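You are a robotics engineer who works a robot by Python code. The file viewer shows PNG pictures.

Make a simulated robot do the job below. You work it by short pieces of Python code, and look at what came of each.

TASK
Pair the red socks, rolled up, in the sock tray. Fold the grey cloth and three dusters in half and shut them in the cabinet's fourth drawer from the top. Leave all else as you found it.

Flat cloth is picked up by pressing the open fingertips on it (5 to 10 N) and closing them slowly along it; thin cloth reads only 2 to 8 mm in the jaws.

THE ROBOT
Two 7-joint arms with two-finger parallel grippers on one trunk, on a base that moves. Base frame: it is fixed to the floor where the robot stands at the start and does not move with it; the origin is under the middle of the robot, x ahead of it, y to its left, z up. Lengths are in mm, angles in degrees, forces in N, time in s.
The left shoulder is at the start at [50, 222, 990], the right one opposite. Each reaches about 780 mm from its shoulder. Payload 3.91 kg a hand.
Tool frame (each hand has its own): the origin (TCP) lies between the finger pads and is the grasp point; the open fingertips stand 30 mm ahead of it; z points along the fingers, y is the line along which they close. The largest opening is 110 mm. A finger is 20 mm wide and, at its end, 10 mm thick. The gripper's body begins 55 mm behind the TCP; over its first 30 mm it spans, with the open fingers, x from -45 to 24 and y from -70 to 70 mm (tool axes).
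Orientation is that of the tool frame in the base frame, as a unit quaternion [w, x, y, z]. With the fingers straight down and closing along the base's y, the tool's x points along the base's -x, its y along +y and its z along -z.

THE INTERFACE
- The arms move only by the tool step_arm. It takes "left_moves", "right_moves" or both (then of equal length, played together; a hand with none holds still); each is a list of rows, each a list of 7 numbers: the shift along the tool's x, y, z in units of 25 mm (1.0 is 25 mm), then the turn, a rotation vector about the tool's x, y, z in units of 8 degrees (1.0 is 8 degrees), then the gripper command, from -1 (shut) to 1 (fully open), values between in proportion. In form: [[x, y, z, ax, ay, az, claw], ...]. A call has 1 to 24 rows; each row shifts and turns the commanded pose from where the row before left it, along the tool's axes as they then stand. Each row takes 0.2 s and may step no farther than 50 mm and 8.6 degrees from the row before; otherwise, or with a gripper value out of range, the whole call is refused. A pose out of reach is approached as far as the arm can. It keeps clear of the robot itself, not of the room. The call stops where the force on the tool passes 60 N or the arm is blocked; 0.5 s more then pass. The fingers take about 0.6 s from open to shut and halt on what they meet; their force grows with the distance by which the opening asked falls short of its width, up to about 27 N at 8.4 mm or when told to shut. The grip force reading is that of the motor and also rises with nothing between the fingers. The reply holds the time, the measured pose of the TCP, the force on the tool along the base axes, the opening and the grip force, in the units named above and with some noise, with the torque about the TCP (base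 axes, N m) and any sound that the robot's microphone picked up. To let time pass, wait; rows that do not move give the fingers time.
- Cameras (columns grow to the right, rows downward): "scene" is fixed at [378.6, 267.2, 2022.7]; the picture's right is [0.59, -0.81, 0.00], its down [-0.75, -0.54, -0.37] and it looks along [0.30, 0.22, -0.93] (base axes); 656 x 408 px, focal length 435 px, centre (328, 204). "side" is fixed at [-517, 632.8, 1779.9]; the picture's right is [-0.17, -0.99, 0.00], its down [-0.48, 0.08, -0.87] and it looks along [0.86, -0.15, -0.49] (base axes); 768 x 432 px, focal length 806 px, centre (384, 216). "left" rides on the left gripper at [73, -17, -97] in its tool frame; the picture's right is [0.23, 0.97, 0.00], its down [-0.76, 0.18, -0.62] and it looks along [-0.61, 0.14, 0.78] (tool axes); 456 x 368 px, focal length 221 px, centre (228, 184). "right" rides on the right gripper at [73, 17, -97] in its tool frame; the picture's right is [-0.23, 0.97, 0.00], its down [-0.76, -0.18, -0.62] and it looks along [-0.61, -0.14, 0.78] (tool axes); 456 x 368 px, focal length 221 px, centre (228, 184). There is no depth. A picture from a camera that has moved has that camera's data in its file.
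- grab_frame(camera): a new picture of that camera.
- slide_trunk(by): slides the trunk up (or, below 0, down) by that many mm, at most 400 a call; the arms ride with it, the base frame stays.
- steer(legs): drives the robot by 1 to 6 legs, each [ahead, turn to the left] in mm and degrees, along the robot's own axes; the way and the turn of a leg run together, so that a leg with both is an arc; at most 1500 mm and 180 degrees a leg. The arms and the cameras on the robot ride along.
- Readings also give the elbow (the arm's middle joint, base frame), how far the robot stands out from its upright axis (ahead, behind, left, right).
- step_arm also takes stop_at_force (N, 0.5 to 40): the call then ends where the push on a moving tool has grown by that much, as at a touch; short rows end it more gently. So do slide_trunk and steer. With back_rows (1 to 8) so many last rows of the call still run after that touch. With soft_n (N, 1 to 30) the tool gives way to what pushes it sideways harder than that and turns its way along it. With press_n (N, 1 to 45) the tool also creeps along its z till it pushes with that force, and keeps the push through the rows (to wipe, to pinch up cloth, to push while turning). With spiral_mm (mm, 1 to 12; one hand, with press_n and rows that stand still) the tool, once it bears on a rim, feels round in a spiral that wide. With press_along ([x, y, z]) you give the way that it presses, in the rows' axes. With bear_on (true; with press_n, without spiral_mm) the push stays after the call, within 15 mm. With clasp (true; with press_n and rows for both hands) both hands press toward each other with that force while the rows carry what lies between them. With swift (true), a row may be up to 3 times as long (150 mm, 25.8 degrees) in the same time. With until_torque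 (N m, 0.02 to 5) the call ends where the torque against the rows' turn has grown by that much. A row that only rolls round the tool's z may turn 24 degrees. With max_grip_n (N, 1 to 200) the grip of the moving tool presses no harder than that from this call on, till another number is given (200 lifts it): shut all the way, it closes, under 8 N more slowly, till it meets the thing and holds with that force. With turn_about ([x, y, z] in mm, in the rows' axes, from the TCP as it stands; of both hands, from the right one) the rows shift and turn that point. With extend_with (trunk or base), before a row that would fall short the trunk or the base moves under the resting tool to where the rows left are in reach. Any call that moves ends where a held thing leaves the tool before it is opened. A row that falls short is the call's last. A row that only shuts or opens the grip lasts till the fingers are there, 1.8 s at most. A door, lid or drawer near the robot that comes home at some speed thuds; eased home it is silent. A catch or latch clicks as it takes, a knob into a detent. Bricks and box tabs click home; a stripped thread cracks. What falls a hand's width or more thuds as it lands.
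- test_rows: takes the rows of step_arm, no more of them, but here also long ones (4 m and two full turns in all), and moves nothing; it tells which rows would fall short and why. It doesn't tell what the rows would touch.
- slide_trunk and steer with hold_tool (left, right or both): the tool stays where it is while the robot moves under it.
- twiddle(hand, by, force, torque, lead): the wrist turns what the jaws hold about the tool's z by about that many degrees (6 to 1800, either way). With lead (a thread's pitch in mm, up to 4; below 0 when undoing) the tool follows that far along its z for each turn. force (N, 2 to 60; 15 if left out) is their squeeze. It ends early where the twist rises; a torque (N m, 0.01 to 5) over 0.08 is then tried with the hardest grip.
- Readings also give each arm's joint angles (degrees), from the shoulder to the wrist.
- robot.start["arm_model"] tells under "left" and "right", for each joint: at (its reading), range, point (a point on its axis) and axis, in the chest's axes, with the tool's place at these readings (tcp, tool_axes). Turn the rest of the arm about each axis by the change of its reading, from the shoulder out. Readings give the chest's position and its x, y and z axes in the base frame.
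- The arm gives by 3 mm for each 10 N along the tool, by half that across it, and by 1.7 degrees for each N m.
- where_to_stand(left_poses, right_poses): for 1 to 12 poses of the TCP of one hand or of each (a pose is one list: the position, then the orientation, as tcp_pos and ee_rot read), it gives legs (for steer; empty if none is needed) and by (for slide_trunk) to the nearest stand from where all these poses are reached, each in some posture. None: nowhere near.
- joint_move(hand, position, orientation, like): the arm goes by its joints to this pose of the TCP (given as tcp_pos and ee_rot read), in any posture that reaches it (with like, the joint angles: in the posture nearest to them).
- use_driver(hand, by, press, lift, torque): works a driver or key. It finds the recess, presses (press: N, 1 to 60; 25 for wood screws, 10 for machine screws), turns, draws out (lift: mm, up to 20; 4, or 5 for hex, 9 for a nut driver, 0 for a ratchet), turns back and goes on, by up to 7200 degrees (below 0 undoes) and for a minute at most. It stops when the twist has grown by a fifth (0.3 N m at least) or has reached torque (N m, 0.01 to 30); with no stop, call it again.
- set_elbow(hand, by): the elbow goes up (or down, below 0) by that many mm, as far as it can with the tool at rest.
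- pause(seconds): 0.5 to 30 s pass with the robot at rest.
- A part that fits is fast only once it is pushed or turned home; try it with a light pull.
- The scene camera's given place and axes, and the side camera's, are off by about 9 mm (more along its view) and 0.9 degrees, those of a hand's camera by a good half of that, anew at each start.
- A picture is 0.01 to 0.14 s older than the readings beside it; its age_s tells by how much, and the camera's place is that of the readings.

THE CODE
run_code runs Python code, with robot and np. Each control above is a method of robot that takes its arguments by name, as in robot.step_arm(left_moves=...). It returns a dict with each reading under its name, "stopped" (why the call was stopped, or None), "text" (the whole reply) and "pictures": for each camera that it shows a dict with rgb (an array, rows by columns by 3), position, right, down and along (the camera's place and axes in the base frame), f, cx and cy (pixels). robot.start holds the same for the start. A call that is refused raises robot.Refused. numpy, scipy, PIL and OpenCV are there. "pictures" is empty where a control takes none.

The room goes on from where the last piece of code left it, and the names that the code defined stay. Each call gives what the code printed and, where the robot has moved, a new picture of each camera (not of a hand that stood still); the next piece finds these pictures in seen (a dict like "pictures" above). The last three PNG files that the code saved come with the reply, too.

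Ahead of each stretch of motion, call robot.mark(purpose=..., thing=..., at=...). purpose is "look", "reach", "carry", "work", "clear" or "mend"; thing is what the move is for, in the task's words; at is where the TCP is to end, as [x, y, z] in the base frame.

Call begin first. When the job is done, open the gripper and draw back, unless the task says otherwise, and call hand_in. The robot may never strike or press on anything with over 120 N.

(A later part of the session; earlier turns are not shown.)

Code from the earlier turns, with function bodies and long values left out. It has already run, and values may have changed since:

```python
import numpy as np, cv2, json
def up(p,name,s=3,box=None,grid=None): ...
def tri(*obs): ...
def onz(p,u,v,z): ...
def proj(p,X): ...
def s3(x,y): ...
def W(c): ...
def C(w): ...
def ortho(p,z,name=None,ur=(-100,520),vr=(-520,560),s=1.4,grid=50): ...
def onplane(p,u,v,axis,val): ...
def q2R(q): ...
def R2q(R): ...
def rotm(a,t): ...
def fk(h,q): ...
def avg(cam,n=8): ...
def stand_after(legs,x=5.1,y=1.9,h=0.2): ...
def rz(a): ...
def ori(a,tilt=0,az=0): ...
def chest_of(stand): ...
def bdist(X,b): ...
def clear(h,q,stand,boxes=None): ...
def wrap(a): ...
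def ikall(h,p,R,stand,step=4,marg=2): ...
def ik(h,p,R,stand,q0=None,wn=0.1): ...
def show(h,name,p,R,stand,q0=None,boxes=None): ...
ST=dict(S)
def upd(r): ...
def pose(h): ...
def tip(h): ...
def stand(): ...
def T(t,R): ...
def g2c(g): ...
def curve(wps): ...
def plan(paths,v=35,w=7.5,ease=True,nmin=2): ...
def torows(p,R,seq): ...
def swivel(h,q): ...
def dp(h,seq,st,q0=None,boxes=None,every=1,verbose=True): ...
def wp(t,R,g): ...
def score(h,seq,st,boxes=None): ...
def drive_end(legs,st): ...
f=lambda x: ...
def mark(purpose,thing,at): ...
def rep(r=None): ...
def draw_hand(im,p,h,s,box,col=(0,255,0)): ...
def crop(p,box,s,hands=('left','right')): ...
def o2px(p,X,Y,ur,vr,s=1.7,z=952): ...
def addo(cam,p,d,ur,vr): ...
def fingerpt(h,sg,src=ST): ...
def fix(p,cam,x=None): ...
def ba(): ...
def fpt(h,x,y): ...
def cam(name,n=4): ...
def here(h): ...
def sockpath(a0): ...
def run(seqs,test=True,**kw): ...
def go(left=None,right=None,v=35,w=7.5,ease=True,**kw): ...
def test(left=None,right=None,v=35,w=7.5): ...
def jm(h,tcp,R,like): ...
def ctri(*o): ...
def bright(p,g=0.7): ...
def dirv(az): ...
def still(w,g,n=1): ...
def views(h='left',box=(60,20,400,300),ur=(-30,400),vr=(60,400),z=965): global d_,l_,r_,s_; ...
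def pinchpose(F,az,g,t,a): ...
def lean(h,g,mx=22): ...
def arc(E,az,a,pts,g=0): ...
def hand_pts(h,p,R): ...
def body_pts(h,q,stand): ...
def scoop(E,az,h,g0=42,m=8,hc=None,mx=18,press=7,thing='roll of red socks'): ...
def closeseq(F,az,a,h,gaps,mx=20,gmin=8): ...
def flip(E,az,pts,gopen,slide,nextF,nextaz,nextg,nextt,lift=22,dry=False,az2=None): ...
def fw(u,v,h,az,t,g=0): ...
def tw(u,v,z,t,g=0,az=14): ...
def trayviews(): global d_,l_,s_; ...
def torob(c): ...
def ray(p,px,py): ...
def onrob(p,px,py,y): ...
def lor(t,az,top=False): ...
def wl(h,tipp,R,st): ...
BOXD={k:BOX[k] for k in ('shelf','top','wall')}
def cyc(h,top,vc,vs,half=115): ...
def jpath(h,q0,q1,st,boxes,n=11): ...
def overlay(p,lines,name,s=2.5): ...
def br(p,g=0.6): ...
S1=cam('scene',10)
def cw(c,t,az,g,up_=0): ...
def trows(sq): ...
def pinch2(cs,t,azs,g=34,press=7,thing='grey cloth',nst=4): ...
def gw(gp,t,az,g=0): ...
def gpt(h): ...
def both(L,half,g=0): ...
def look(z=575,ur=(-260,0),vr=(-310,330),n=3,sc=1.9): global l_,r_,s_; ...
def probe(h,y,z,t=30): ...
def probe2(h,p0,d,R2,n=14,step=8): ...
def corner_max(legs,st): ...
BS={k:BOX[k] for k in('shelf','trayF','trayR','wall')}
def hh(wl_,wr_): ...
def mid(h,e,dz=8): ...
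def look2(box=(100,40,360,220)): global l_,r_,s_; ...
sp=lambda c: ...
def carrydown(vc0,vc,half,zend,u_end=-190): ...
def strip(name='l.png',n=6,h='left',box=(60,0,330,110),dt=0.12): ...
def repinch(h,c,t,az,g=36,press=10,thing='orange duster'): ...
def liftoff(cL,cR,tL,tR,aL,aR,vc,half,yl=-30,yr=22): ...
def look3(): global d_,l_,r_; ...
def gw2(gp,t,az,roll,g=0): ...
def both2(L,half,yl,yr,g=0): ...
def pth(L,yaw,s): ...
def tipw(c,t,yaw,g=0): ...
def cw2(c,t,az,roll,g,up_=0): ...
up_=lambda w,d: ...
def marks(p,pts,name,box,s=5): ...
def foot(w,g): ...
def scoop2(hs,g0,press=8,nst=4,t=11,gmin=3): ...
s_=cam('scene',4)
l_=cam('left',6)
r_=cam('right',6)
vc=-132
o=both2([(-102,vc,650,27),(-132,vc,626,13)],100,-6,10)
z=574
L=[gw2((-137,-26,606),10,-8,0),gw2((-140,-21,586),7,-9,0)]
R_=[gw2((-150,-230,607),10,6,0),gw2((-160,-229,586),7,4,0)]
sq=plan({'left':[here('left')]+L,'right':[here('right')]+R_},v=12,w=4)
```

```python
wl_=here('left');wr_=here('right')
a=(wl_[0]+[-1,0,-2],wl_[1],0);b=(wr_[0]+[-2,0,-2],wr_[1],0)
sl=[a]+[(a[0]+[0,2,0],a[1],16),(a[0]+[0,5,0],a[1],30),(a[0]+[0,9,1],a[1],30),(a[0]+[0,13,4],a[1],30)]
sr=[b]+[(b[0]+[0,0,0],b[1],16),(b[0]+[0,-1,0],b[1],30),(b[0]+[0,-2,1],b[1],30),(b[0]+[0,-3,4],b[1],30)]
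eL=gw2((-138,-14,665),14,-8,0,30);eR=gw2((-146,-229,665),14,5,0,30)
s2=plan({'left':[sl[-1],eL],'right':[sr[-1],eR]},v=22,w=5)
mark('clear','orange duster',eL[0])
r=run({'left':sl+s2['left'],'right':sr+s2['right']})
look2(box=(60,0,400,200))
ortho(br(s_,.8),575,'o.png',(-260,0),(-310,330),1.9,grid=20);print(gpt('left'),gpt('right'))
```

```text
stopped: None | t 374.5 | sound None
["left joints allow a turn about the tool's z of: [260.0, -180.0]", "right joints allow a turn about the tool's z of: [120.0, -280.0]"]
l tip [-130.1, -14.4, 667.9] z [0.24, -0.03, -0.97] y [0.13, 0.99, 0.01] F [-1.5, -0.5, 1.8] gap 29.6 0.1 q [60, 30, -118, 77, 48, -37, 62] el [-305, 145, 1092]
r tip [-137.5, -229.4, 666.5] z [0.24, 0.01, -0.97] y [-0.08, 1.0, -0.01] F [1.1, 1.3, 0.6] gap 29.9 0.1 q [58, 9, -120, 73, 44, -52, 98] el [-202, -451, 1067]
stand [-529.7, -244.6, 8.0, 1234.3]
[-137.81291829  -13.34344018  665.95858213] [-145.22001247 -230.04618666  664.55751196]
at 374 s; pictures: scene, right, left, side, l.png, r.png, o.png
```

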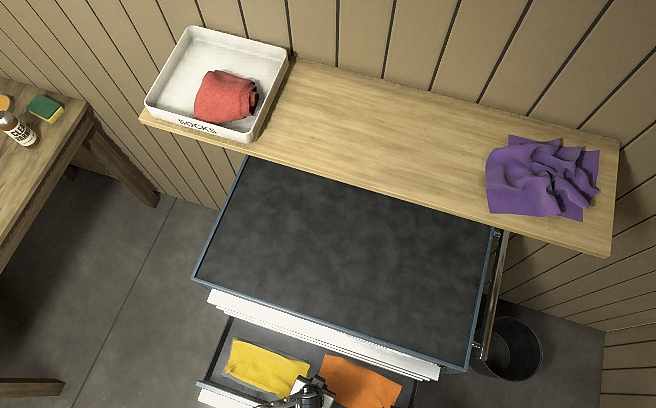

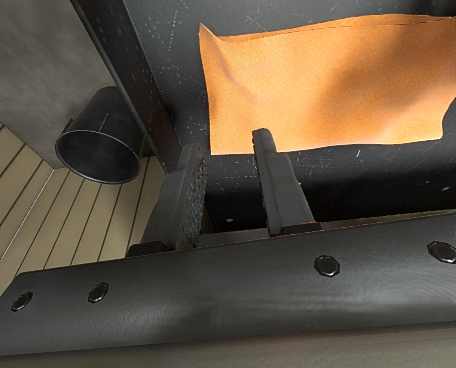

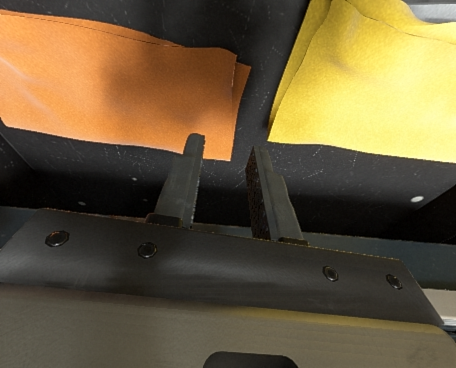

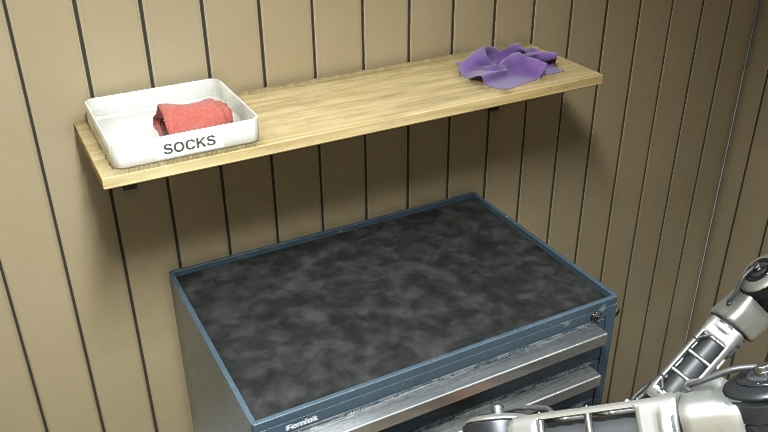

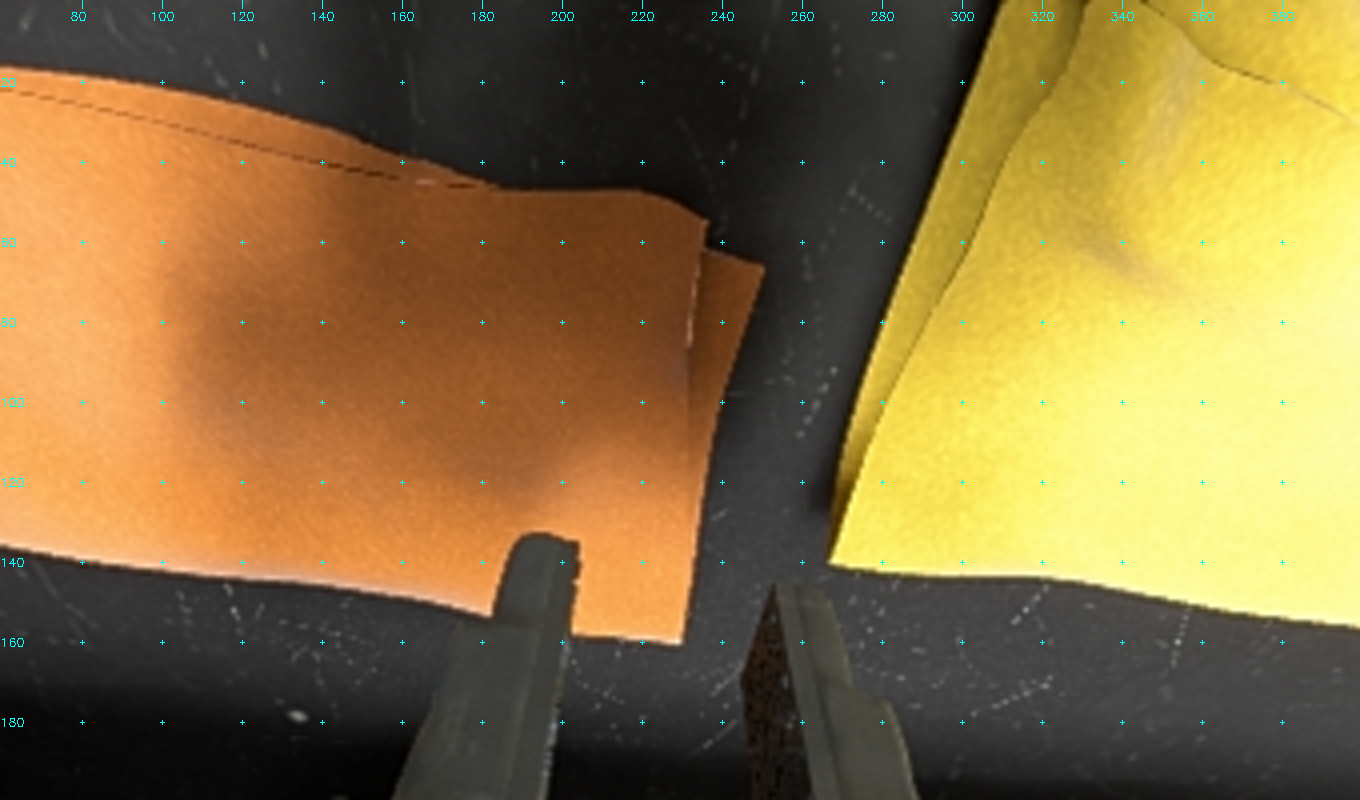

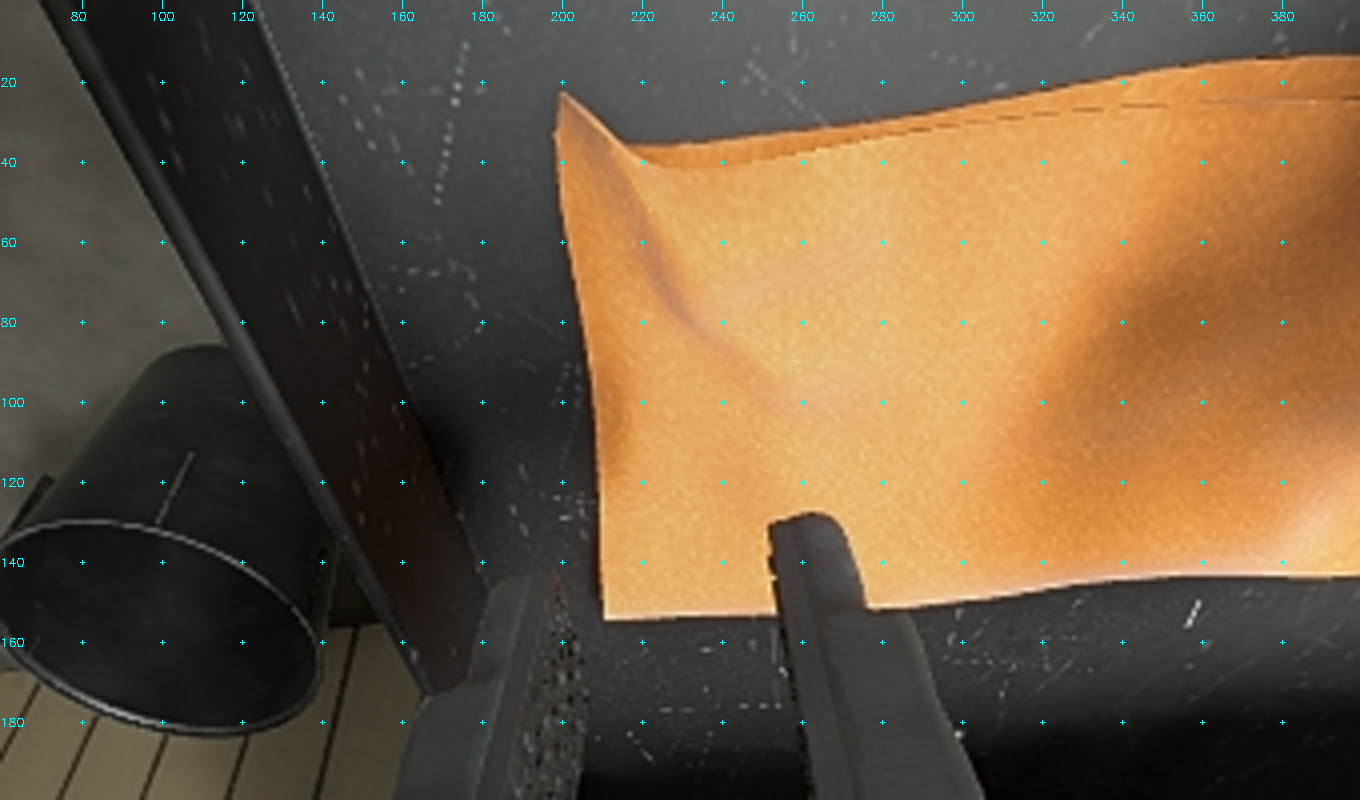

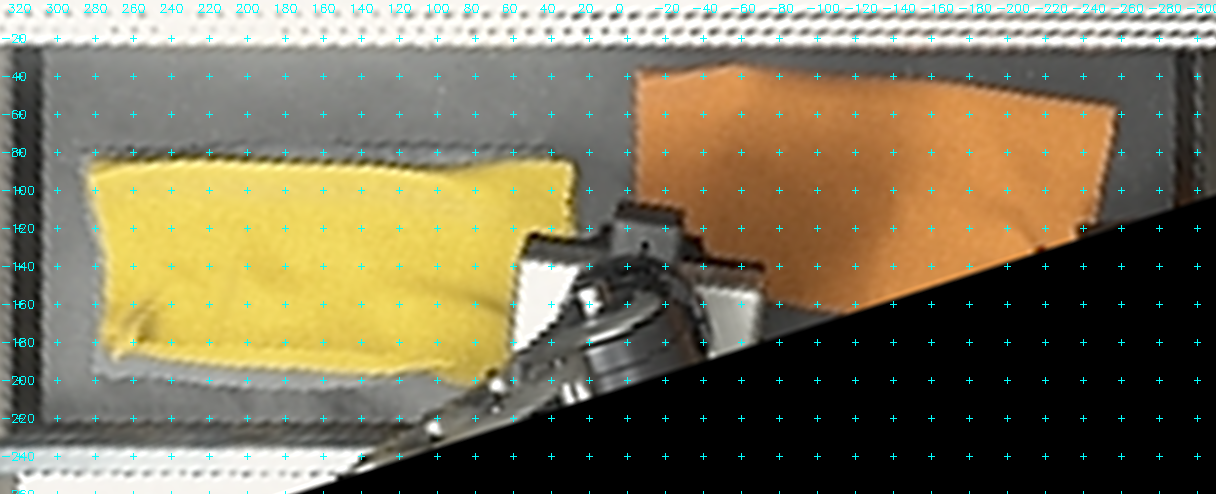

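```python
print('orange left corners',C(onz(l_,236.5,54,577)).round(),C(onz(l_,250.5,66,574)).round(),'right',C(onz(r_,200,22,582)).round(),C(onz(r_,198,33,574)).round())
s_=cam('scene',10);d_=cam('side',10)
ortho(br(s_,.7),1291,'o.png',(210,460),(-450,-170),3.6,grid=10)
up(br(d_,.7),'d.png',8,box=(445,30,585,100),grid=10)
up(br(s_,.7),'s.png',8,box=(475,125,615,235),grid=10)
```

```text
orange left corners [-155.  -14.  577.] [-145.   -0.  574.] right [-180. -239.  582.] [-172. -243.  574.]
at 374 s; pictures: o.png, d.png, s.png
```

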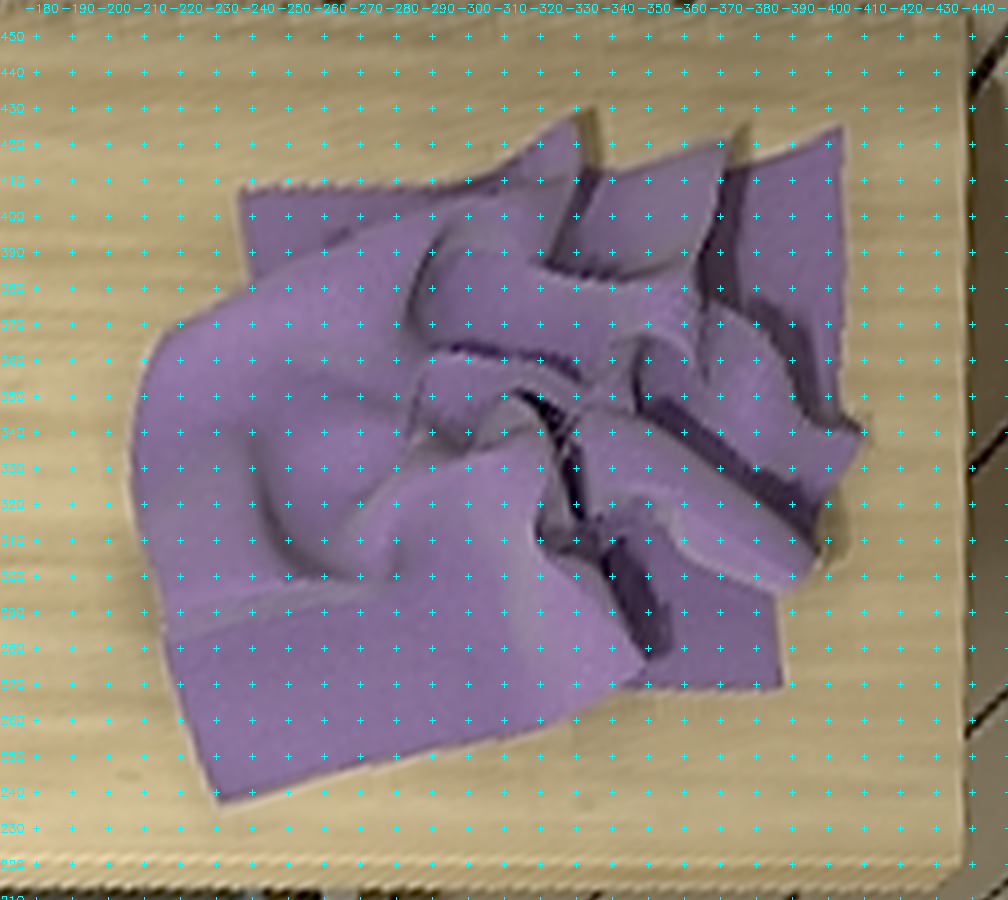

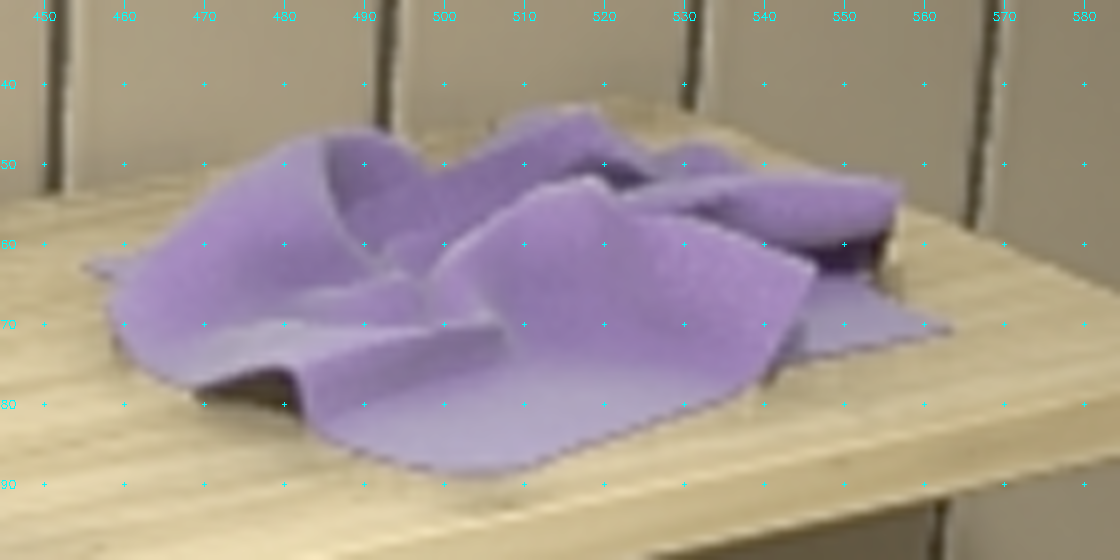

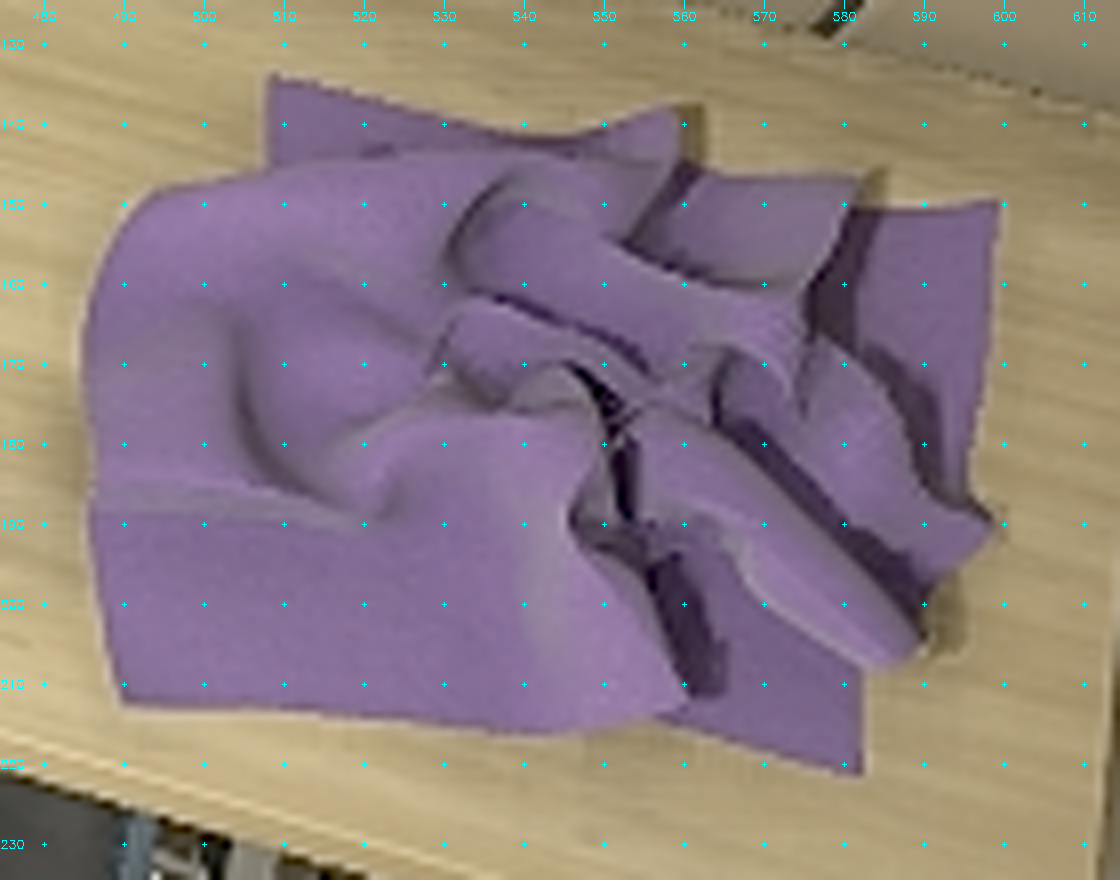

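```python
for nm,a,b in [('FL',(490,212.5),(503,89)),('FR',(582.5,221.3),(563.5,70.5)),('front pleat',(560,212),(546,63)),('right pleat',(585,208),(557,53)),('BL',(508.5,134),(455,63)),('left bump',(486,188),(481,76))]:
    print(nm,ctri((s_,*a),(d_,*b)))
for c in [(237,-230,1291),(269,-387,1291),(258,-320,1291),(265,-216,1291)]: print(c,proj(d_,W(c)).round(1))
ortho(br(S1,.7),1291,'o1.png',(210,460),(-450,-170),3,grid=10)
```

```text
FL (array([ 238., -228., 1293.]), [2.0, 2.0])
FR (array([ 271., -387., 1290.]), [0.5, 0.5])
front pleat (array([ 263., -337., 1315.]), [0.4, 0.4])
right pleat (array([ 279., -373., 1324.]), [0.1, 0.1])
BL (array([ 409., -236., 1289.]), [0.2, 0.2])
left bump (array([ 276., -209., 1308.]), [3.5, 3.5])
(237, -230, 1291) [505.2  90.1]
(269, -387, 1291) [564.7  70.5]
(258, -320, 1291) [539.3  78.1]
(265, -216, 1291) [489.4  86.6]
at 374 s; pictures: o1.png
```

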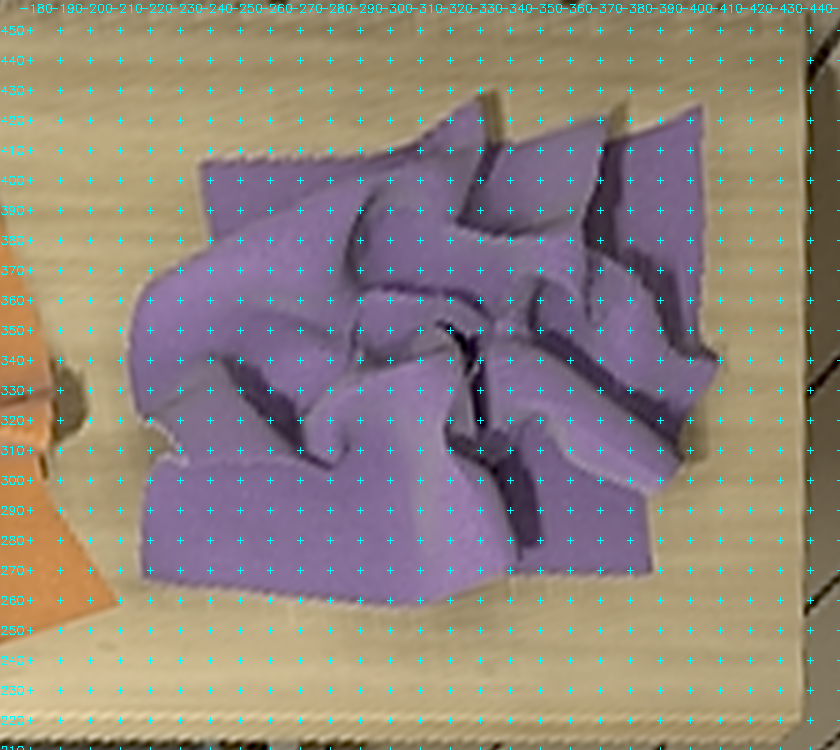

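```python
cL=np.array([259,-240,1290.5]);cR=np.array([286,-367,1290.5])
st0=stand();print(st0)
for legs in ([[92,-8]],[[90,-10]],[[86,-12]],[[94,-6]],[[96,-4]]):
    e,cm=corner_max(legs,st0);st=(e[0],e[1],e[2],st0[3])
    print(legs,e,cm)
    for t in (50,54,58):
        for azR in (10,20,28):
            a=cw(cL,t,-27,30);b=cw(cR,t,azR,28)
            print('   t',t,'azR',azR,'wlL',round(wl('left',a[0]+30*a[1][:,2],a[1],st)),'wlR',round(wl('right',b[0]+30*b[1][:,2],b[1],st)),'hh',hh(a,b))
```

```text
(np.float64(-529.7075889718229), np.float64(-244.64880990035164), np.float64(7.96270158510132), np.float64(1234.3))
[[92, -8]] [-438.  -238.3   -0. ] -288
   t 50 azR 10 wlL 563 wlR 558 hh 23
   t 50 azR 20 wlL 563 wlR 562 hh 38
   t 50 azR 28 wlL 563 wlR 569 hh 40
   t 54 azR 10 wlL 550 wlR 544 hh 28
   t 54 azR 20 wlL 550 wlR 549 hh 42
   t 54 azR 28 wlL 550 wlR 557 hh 45
   t 58 azR 10 wlL 537 wlR 531 hh 33
   t 58 azR 20 wlL 537 wlR 536 hh 46
   t 58 azR 28 wlL 537 wlR 545 hh 50
[[90, -10]] [-439.9 -240.    -2. ] -283
   t 50 azR 10 wlL 557 wlR 567 hh 23
   t 50 azR 20 wlL 557 wlR 571 hh 38
   t 50 azR 28 wlL 557 wlR 579 hh 40
   t 54 azR 10 wlL 544 wlR 553 hh 28
   t 54 azR 20 wlL 544 wlR 558 hh 42
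   t 54 azR 28 wlL 544 wlR 566 hh 45
   t 58 azR 10 wlL 531 wlR 541 hh 33
   t 58 azR 20 wlL 531 wlR 546 hh 46
   t 58 azR 28 wlL 531 wlR 554 hh 50
[[86, -12]] [-443.9 -241.7   -4. ] -281
   t 50 azR 10 wlL 553 wlR 578 hh 23
   t 50 azR 20 wlL 553 wlR 582 hh 38
   t 50 azR 28 wlL 553 wlR 590 hh 40
   t 54 azR 10 wlL 539 wlR 565 hh 28
   t 54 azR 20 wlL 539 wlR 569 hh 42
   t 54 azR 28 wlL 539 wlR 577 hh 45
   t 58 azR 10 wlL 527 wlR 552 hh 33
   t 58 azR 20 wlL 527 wlR 557 hh 46
   t 58 azR 28 wlL 527 wlR 566 hh 50
[[94, -6]] [-436.1 -236.5    2. ] -280
   t 50 azR 10 wlL 569 wlR 548 hh 23
   t 50 azR 20 wlL 569 wlR 553 hh 38
   t 50 azR 28 wlL 569 wlR 560 hh 40
   t 54 azR 10 wlL 556 wlR 535 hh 28
   t 54 azR 20 wlL 556 wlR 540 hh 42
   t 54 azR 28 wlL 556 wlR 548 hh 45
   t 58 azR 10 wlL 543 wlR 522 hh 33
   t 58 azR 20 wlL 543 wlR 527 hh 46
   t 58 azR 28 wlL 543 wlR 536 hh 50
[[96, -4]] [-434.2 -234.7    4. ] -272
   t 50 azR 10 wlL 576 wlR 539 hh 23
   t 50 azR 20 wlL 576 wlR 544 hh 38
   t 50 azR 28 wlL 576 wlR 551 hh 40
   t 54 azR 10 wlL 562 wlR 526 hh 28
   t 54 azR 20 wlL 562 wlR 530 hh 42
   t 54 azR 28 wlL 562 wlR 539 hh 45
   t 58 azR 10 wlL 550 wlR 513 hh 33
   t 58 azR 20 wlL 550 wlR 518 hh 46
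   t 58 azR 28 wlL 550 wlR 527 hh 50
at 374 s; pictures: none, as the robot has not moved
```

```python
legs=[[92,-8]];e=drive_end(legs,st0);stP=(e[0],e[1],e[2],st0[3])
def toStand(w,sa,sb):
    """pose w given at stand sa -> the same arm posture at stand sb"""
    Ra=rotm([0,0,1],np.radians(sa[2]));Rb=rotm([0,0,1],np.radians(sb[2]));M=Rb@Ra.T
    return (np.array([sb[0],sb[1],0])+M@(w[0]-np.array([sa[0],sa[1],0])),M@w[1],w[2])
preL=gw((88,-200,1352),52,-24,30);preR=gw((88,-400,1352),52,20,28)
aL=toStand(preL,stP,st0);aR=toStand(preR,stP,st0);print(aL[0],aR[0])
L=[gw((-148,-50,900),24,-10,30),gw((-112,-95,1120),38,-13,30),gw((-62,-122,1272),48,-15,30),aL]
R_=[gw((-145,-262,900),24,12,30),gw((-100,-300,1120),38,20,29),gw((-40,-322,1272),48,26,28),aR]
sqU=plan({'left':[here('left')]+L,'right':[here('right')]+R_},v=42,w=7)
trows(sqU)
qe={}
for h in sqU: qe[h]=dp(h,sqU[h],stand(),np.array(ST[h+'_joint angles']),BOXD,every=3)
print([hh(a,b) for a,b in zip(sqU['left'],sqU['right'])])
hovL=cw(cL+[-22,8,22],50,-27,30);hovR=cw(cR+[-26,-6,22],50,24,28)
sq2=plan({'left':[preL,hovL,cw(cL,50,-27,30)],'right':[preR,hovR,cw(cR,50,24,28)]},v=30)
for h in sq2: dp(h,sq2[h],stP,qe[h][-1],BS,every=2)
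print([hh(a,b) for a,b in zip(sq2['left'],sq2['right'])])
```

```text
[ -32.14436344 -128.36148052 1376.77393029] [  -2.8440924  -340.35983063 1376.77393029]
19 rows: every row is in reach
0 [-141, -17, 720] [63, 33, -119, 84, 46, -40, 66] sw 109 {}
3 [-151, -34, 838] [67, 45, -107, 110, 42, -57, 66] sw 96 {}
6 [-152, -54, 956] [84, 49, -107, 127, 49, -65, 71] sw 97 {}
9 [-138, -77, 1072] [101, 47, -102, 132, 61, -69, 72] sw 98 {}
12 [-116, -99, 1186] [115, 44, -95, 127, 75, -71, 68] sw 100 {}
15 [-79, -117, 1296] [124, 38, -91, 113, 83, -70, 58] sw 101 {}
18 [-32, -128, 1377] [127, 30, -88, 94, 88, -70, 47] sw 100 {}
max joint step 10.0 min clear {'shelf': (298, 18), 'top': (100, 0), 'wall': (498, 18), 'handles': (68, 0), 'blue': (449, 3), 'dfront': (117, 0), 'dL': (283, 0), 'dR': (240, 0), 'dfloor': (195, 0)}
0 [-146, -233, 719] [59, 12, -118, 80, 42, -56, 98] sw 95 {}
3 [-149, -249, 838] [61, 26, -102, 108, 37, -76, 93] sw 83 {}
6 [-149, -267, 956] [59, 33, -82, 126, 38, -94, 82] sw 71 {}
9 [-130, -290, 1072] [76, 40, -77, 135, 53, -96, 79] sw 79 {}
12 [-101, -311, 1186] [87, 46, -64, 133, 66, -95, 67] sw 77 {}
15 [-56, -329, 1296] [104, 50, -66, 119, 78, -86, 51] sw 78 {}
18 [-3, -340, 1377] [116, 47, -72, 99, 84, -81, 36] sw 78 {}
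max joint step 10.0 min clear {'shelf': (261, 18), 'top': (108, 0), 'wall': (454, 18), 'handles': (78, 0), 'blue': (205, 0), 'dfront': (116, 0), 'dL': (491, 0), 'dR': (126, 0), 'dfloor': (194, 0)}
[69, 69, 69, 69, 69, 69, 70, 71, 72, 73, 75, 77, 80, 83, 86, 89, 92, 95, 96]
0 [85, -194, 1376] [126, 29, -88, 90, 88, -69, 44] sw 100 {}
2 [131, -202, 1371] [123, 24, -88, 78, 89, -67, 35] sw 98 {}
4 [176, -212, 1359] [118, 17, -88, 65, 90, -65, 27] sw 96 {}
6 [219, -224, 1341] [114, 10, -87, 50, 90, -63, 18] sw 94 {}
8 [244, -232, 1317] [111, 5, -86, 41, 90, -60, 13] sw 92 {'shelf': 46}
max joint step 8.0 min clear {'shelf': (46, 8), 'trayF': (346, 5), 'trayR': (345, 5), 'wall': (206, 8)}
0 [86, -405, 1376] [115, 45, -72, 95, 84, -79, 34] sw 78 {}
2 [139, -398, 1371] [113, 38, -74, 82, 83, -76, 25] sw 78 {}
4 [191, -390, 1359] [110, 31, -74, 68, 83, -72, 16] sw 77 {}
6 [241, -380, 1341] [108, 22, -75, 51, 84, -68, 7] sw 77 {}
8 [271, -374, 1317] [106, 16, -74, 39, 84, -65, 0] sw 76 {'shelf': 46}
max joint step 9.0 min clear {'shelf': (46, 8), 'trayF': (538, 8), 'trayR': (537, 8), 'wall': (183, 8)}
[93, 87, 80, 73, 65, 57, 49, 42, 40]
at 374 s; pictures: scene, side
```

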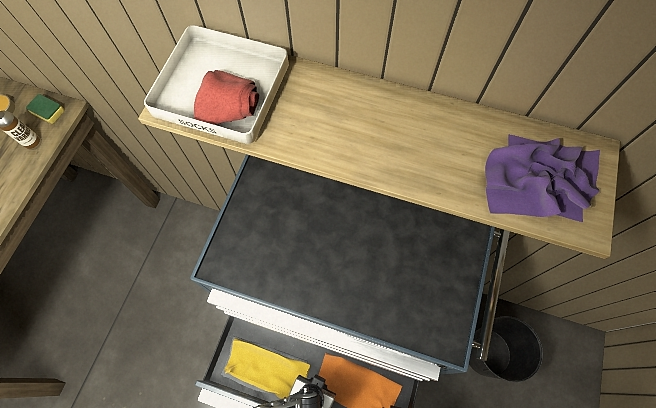

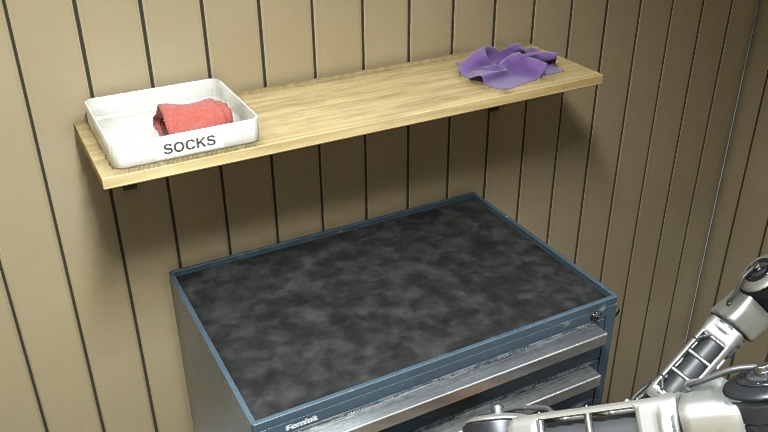

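```python
mark('reach','purple duster',preL[0])
r=run(sqU)
if r is not None and not r['stopped']:
    print(corner_max(legs,stand()))
    r=robot.steer(legs=legs);rep(r)
look3()
```

```text
stopped: None | t 378.8 | sound None
["left joints allow a turn about the tool's z of: [210.0, -130.0]", "right joints allow a turn about the tool's z of: [130.0, -200.0]"]
l tip [-11.4, -136.0, 1358.0] z [0.76, -0.22, -0.62] y [0.28, 0.96, 0.0] F [0.8, -0.9, 1.9] gap 29.6 0.1 q [121, 30, -80, 94, 83, -76, 46] el [-305, 144, 1378]
r tip [17.7, -330.2, 1358.2] z [0.7, 0.37, -0.61] y [-0.47, 0.88, -0.0] F [2.4, -0.1, -0.5] gap 26.9 0.0 q [126, 48, -85, 100, 90, -73, 36] el [-249, -641, 1360]
stand [-529.7, -244.6, 8.0, 1235.3]
(array([-438. , -238.3,   -0. ]), -288)
stopped: None | t 380.4 | sound None
l tip [88.1, -203.2, 1357.8] z [0.72, -0.32, -0.62] y [0.41, 0.91, 0.0] F [0.5, -2.0, 3.4] gap 29.6 0.0 q [121, 30, -80, 94, 83, -75, 46] el [-163, 115, 1378]
r tip [89.8, -400.1, 1358.6] z [0.74, 0.27, -0.61] y [-0.34, 0.94, -0.0] F [2.3, 0.4, 0.8] gap 26.9 0.1 q [125, 48, -85, 100, 89, -73, 37] el [-218, -670, 1360]
stand [-440.3, -238.4, -0.1, 1235.3]
at 380 s; pictures: scene, right, left, side, l.png, r.png, d.png
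```

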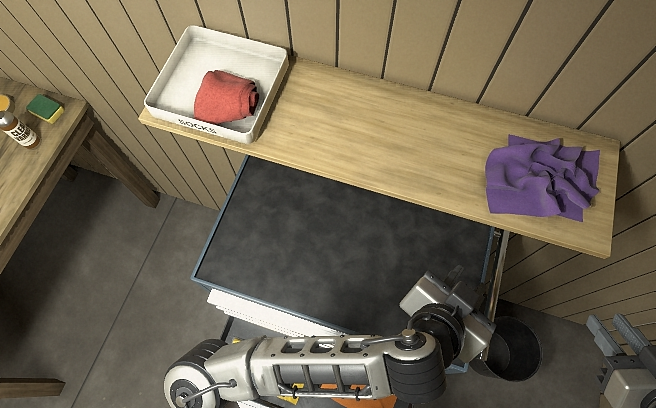

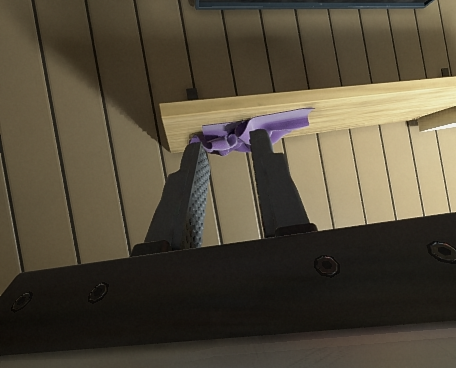

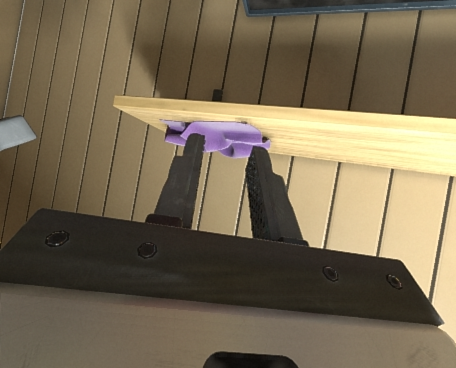

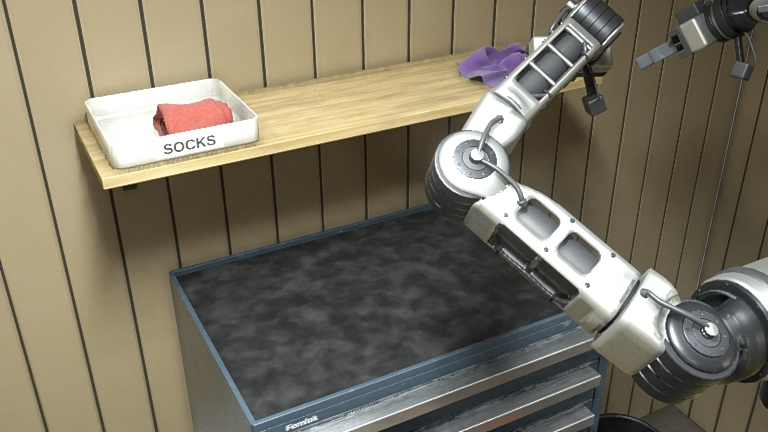

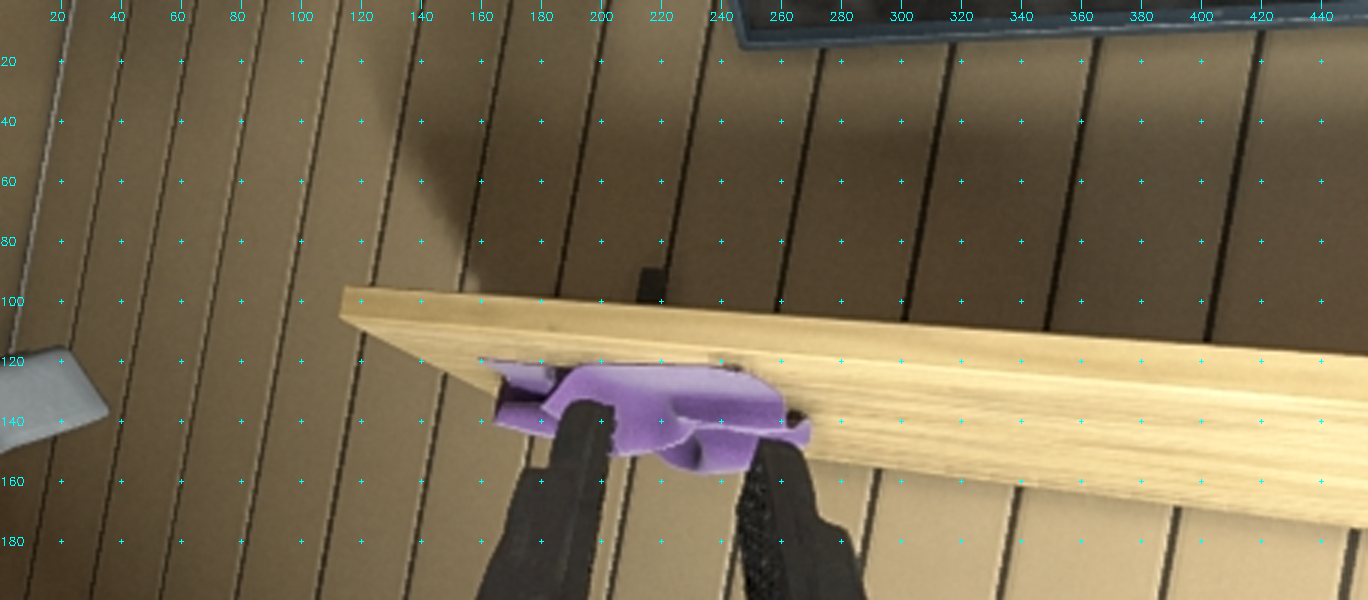

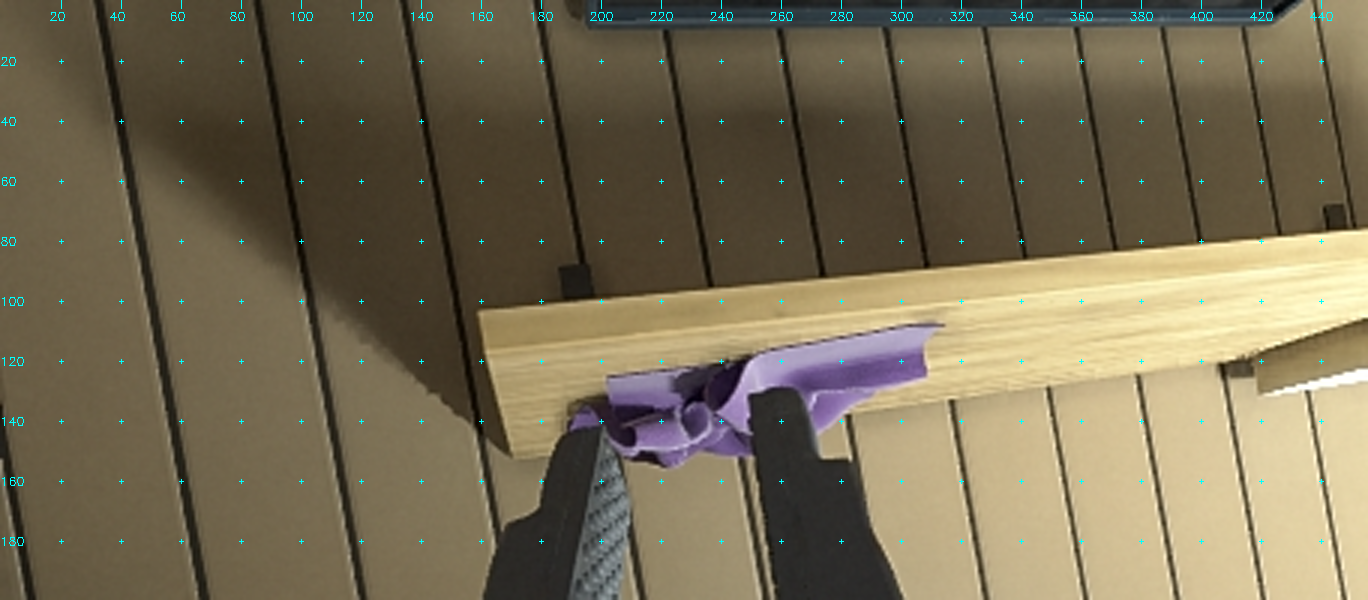

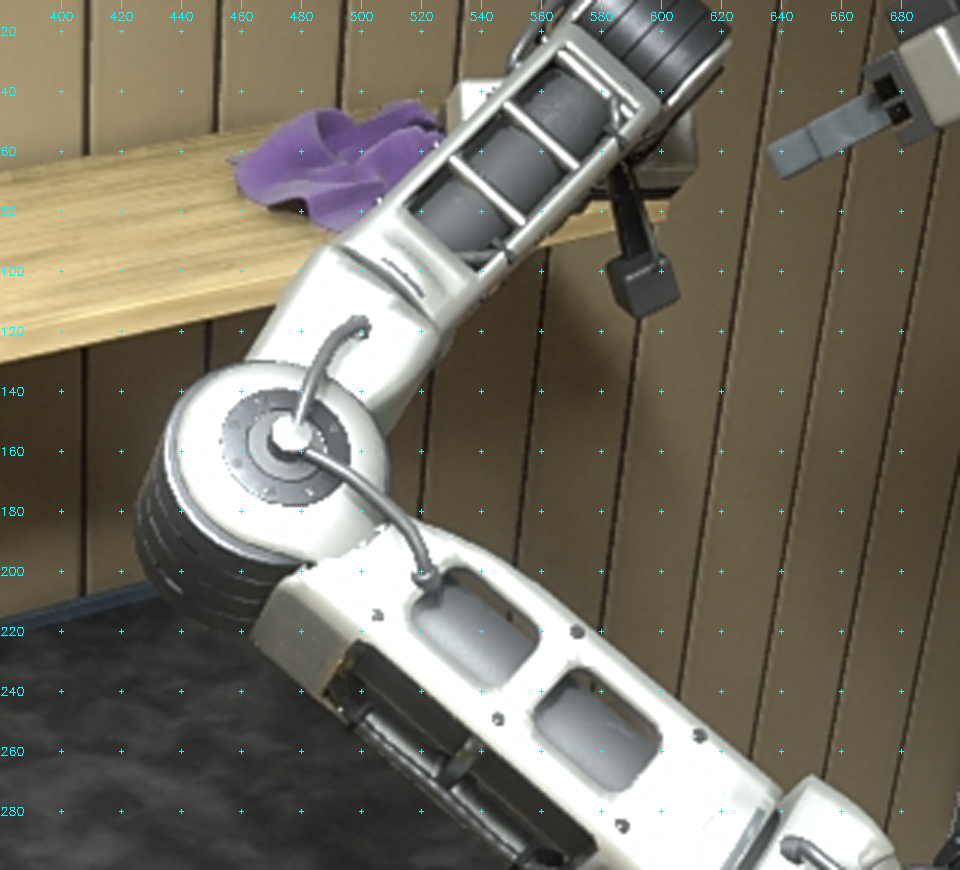

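```python
hovL=cw(cL+[-26,10,18],50,-27,30);hovR=cw(cR+[-32,-10,16],50,24,28)
mark('reach','purple duster',hovL[0])
r=go([hovL],[hovR],v=32)
l_=cam('left',5);r_=cam('right',5);s_=cam('scene',5)
marks(l_,foot(cw(cL,50,-27,30),30)+[(238,-229,1291)],'l.png',(110,60,350,220),5)
marks(r_,foot(cw(cR,50,24,28),28)+[(270,-387,1291)],'r.png',(110,60,350,220),5)
ortho(br(s_,.7),1291,'o.png',(210,460),(-450,-170),3,grid=10)
```

```text
stopped: None | t 382.9 | sound None
["left joints allow a turn about the tool's z of: [190.0, -150.0]", "right joints allow a turn about the tool's z of: [160.0, -180.0]"]
l tip [239.5, -231.9, 1315.9] z [0.69, -0.34, -0.64] y [0.45, 0.89, 0.0] F [-0.5, -1.2, 2.0] gap 29.6 0.0 q [110, 10, -80, 52, 83, -65, 18] el [-112, 16, 1343]
r tip [260.7, -374.8, 1314.4] z [0.7, 0.31, -0.64] y [-0.4, 0.91, 0.0] F [2.1, -0.7, -0.2] gap 26.9 0.0 q [112, 24, -85, 52, 92, -63, 7] el [-130, -563, 1342]
stand [-439.5, -238.5, -0.1, 1235.9]
at 383 s; pictures: scene, right, left, side, l.png, r.png, o.png
```

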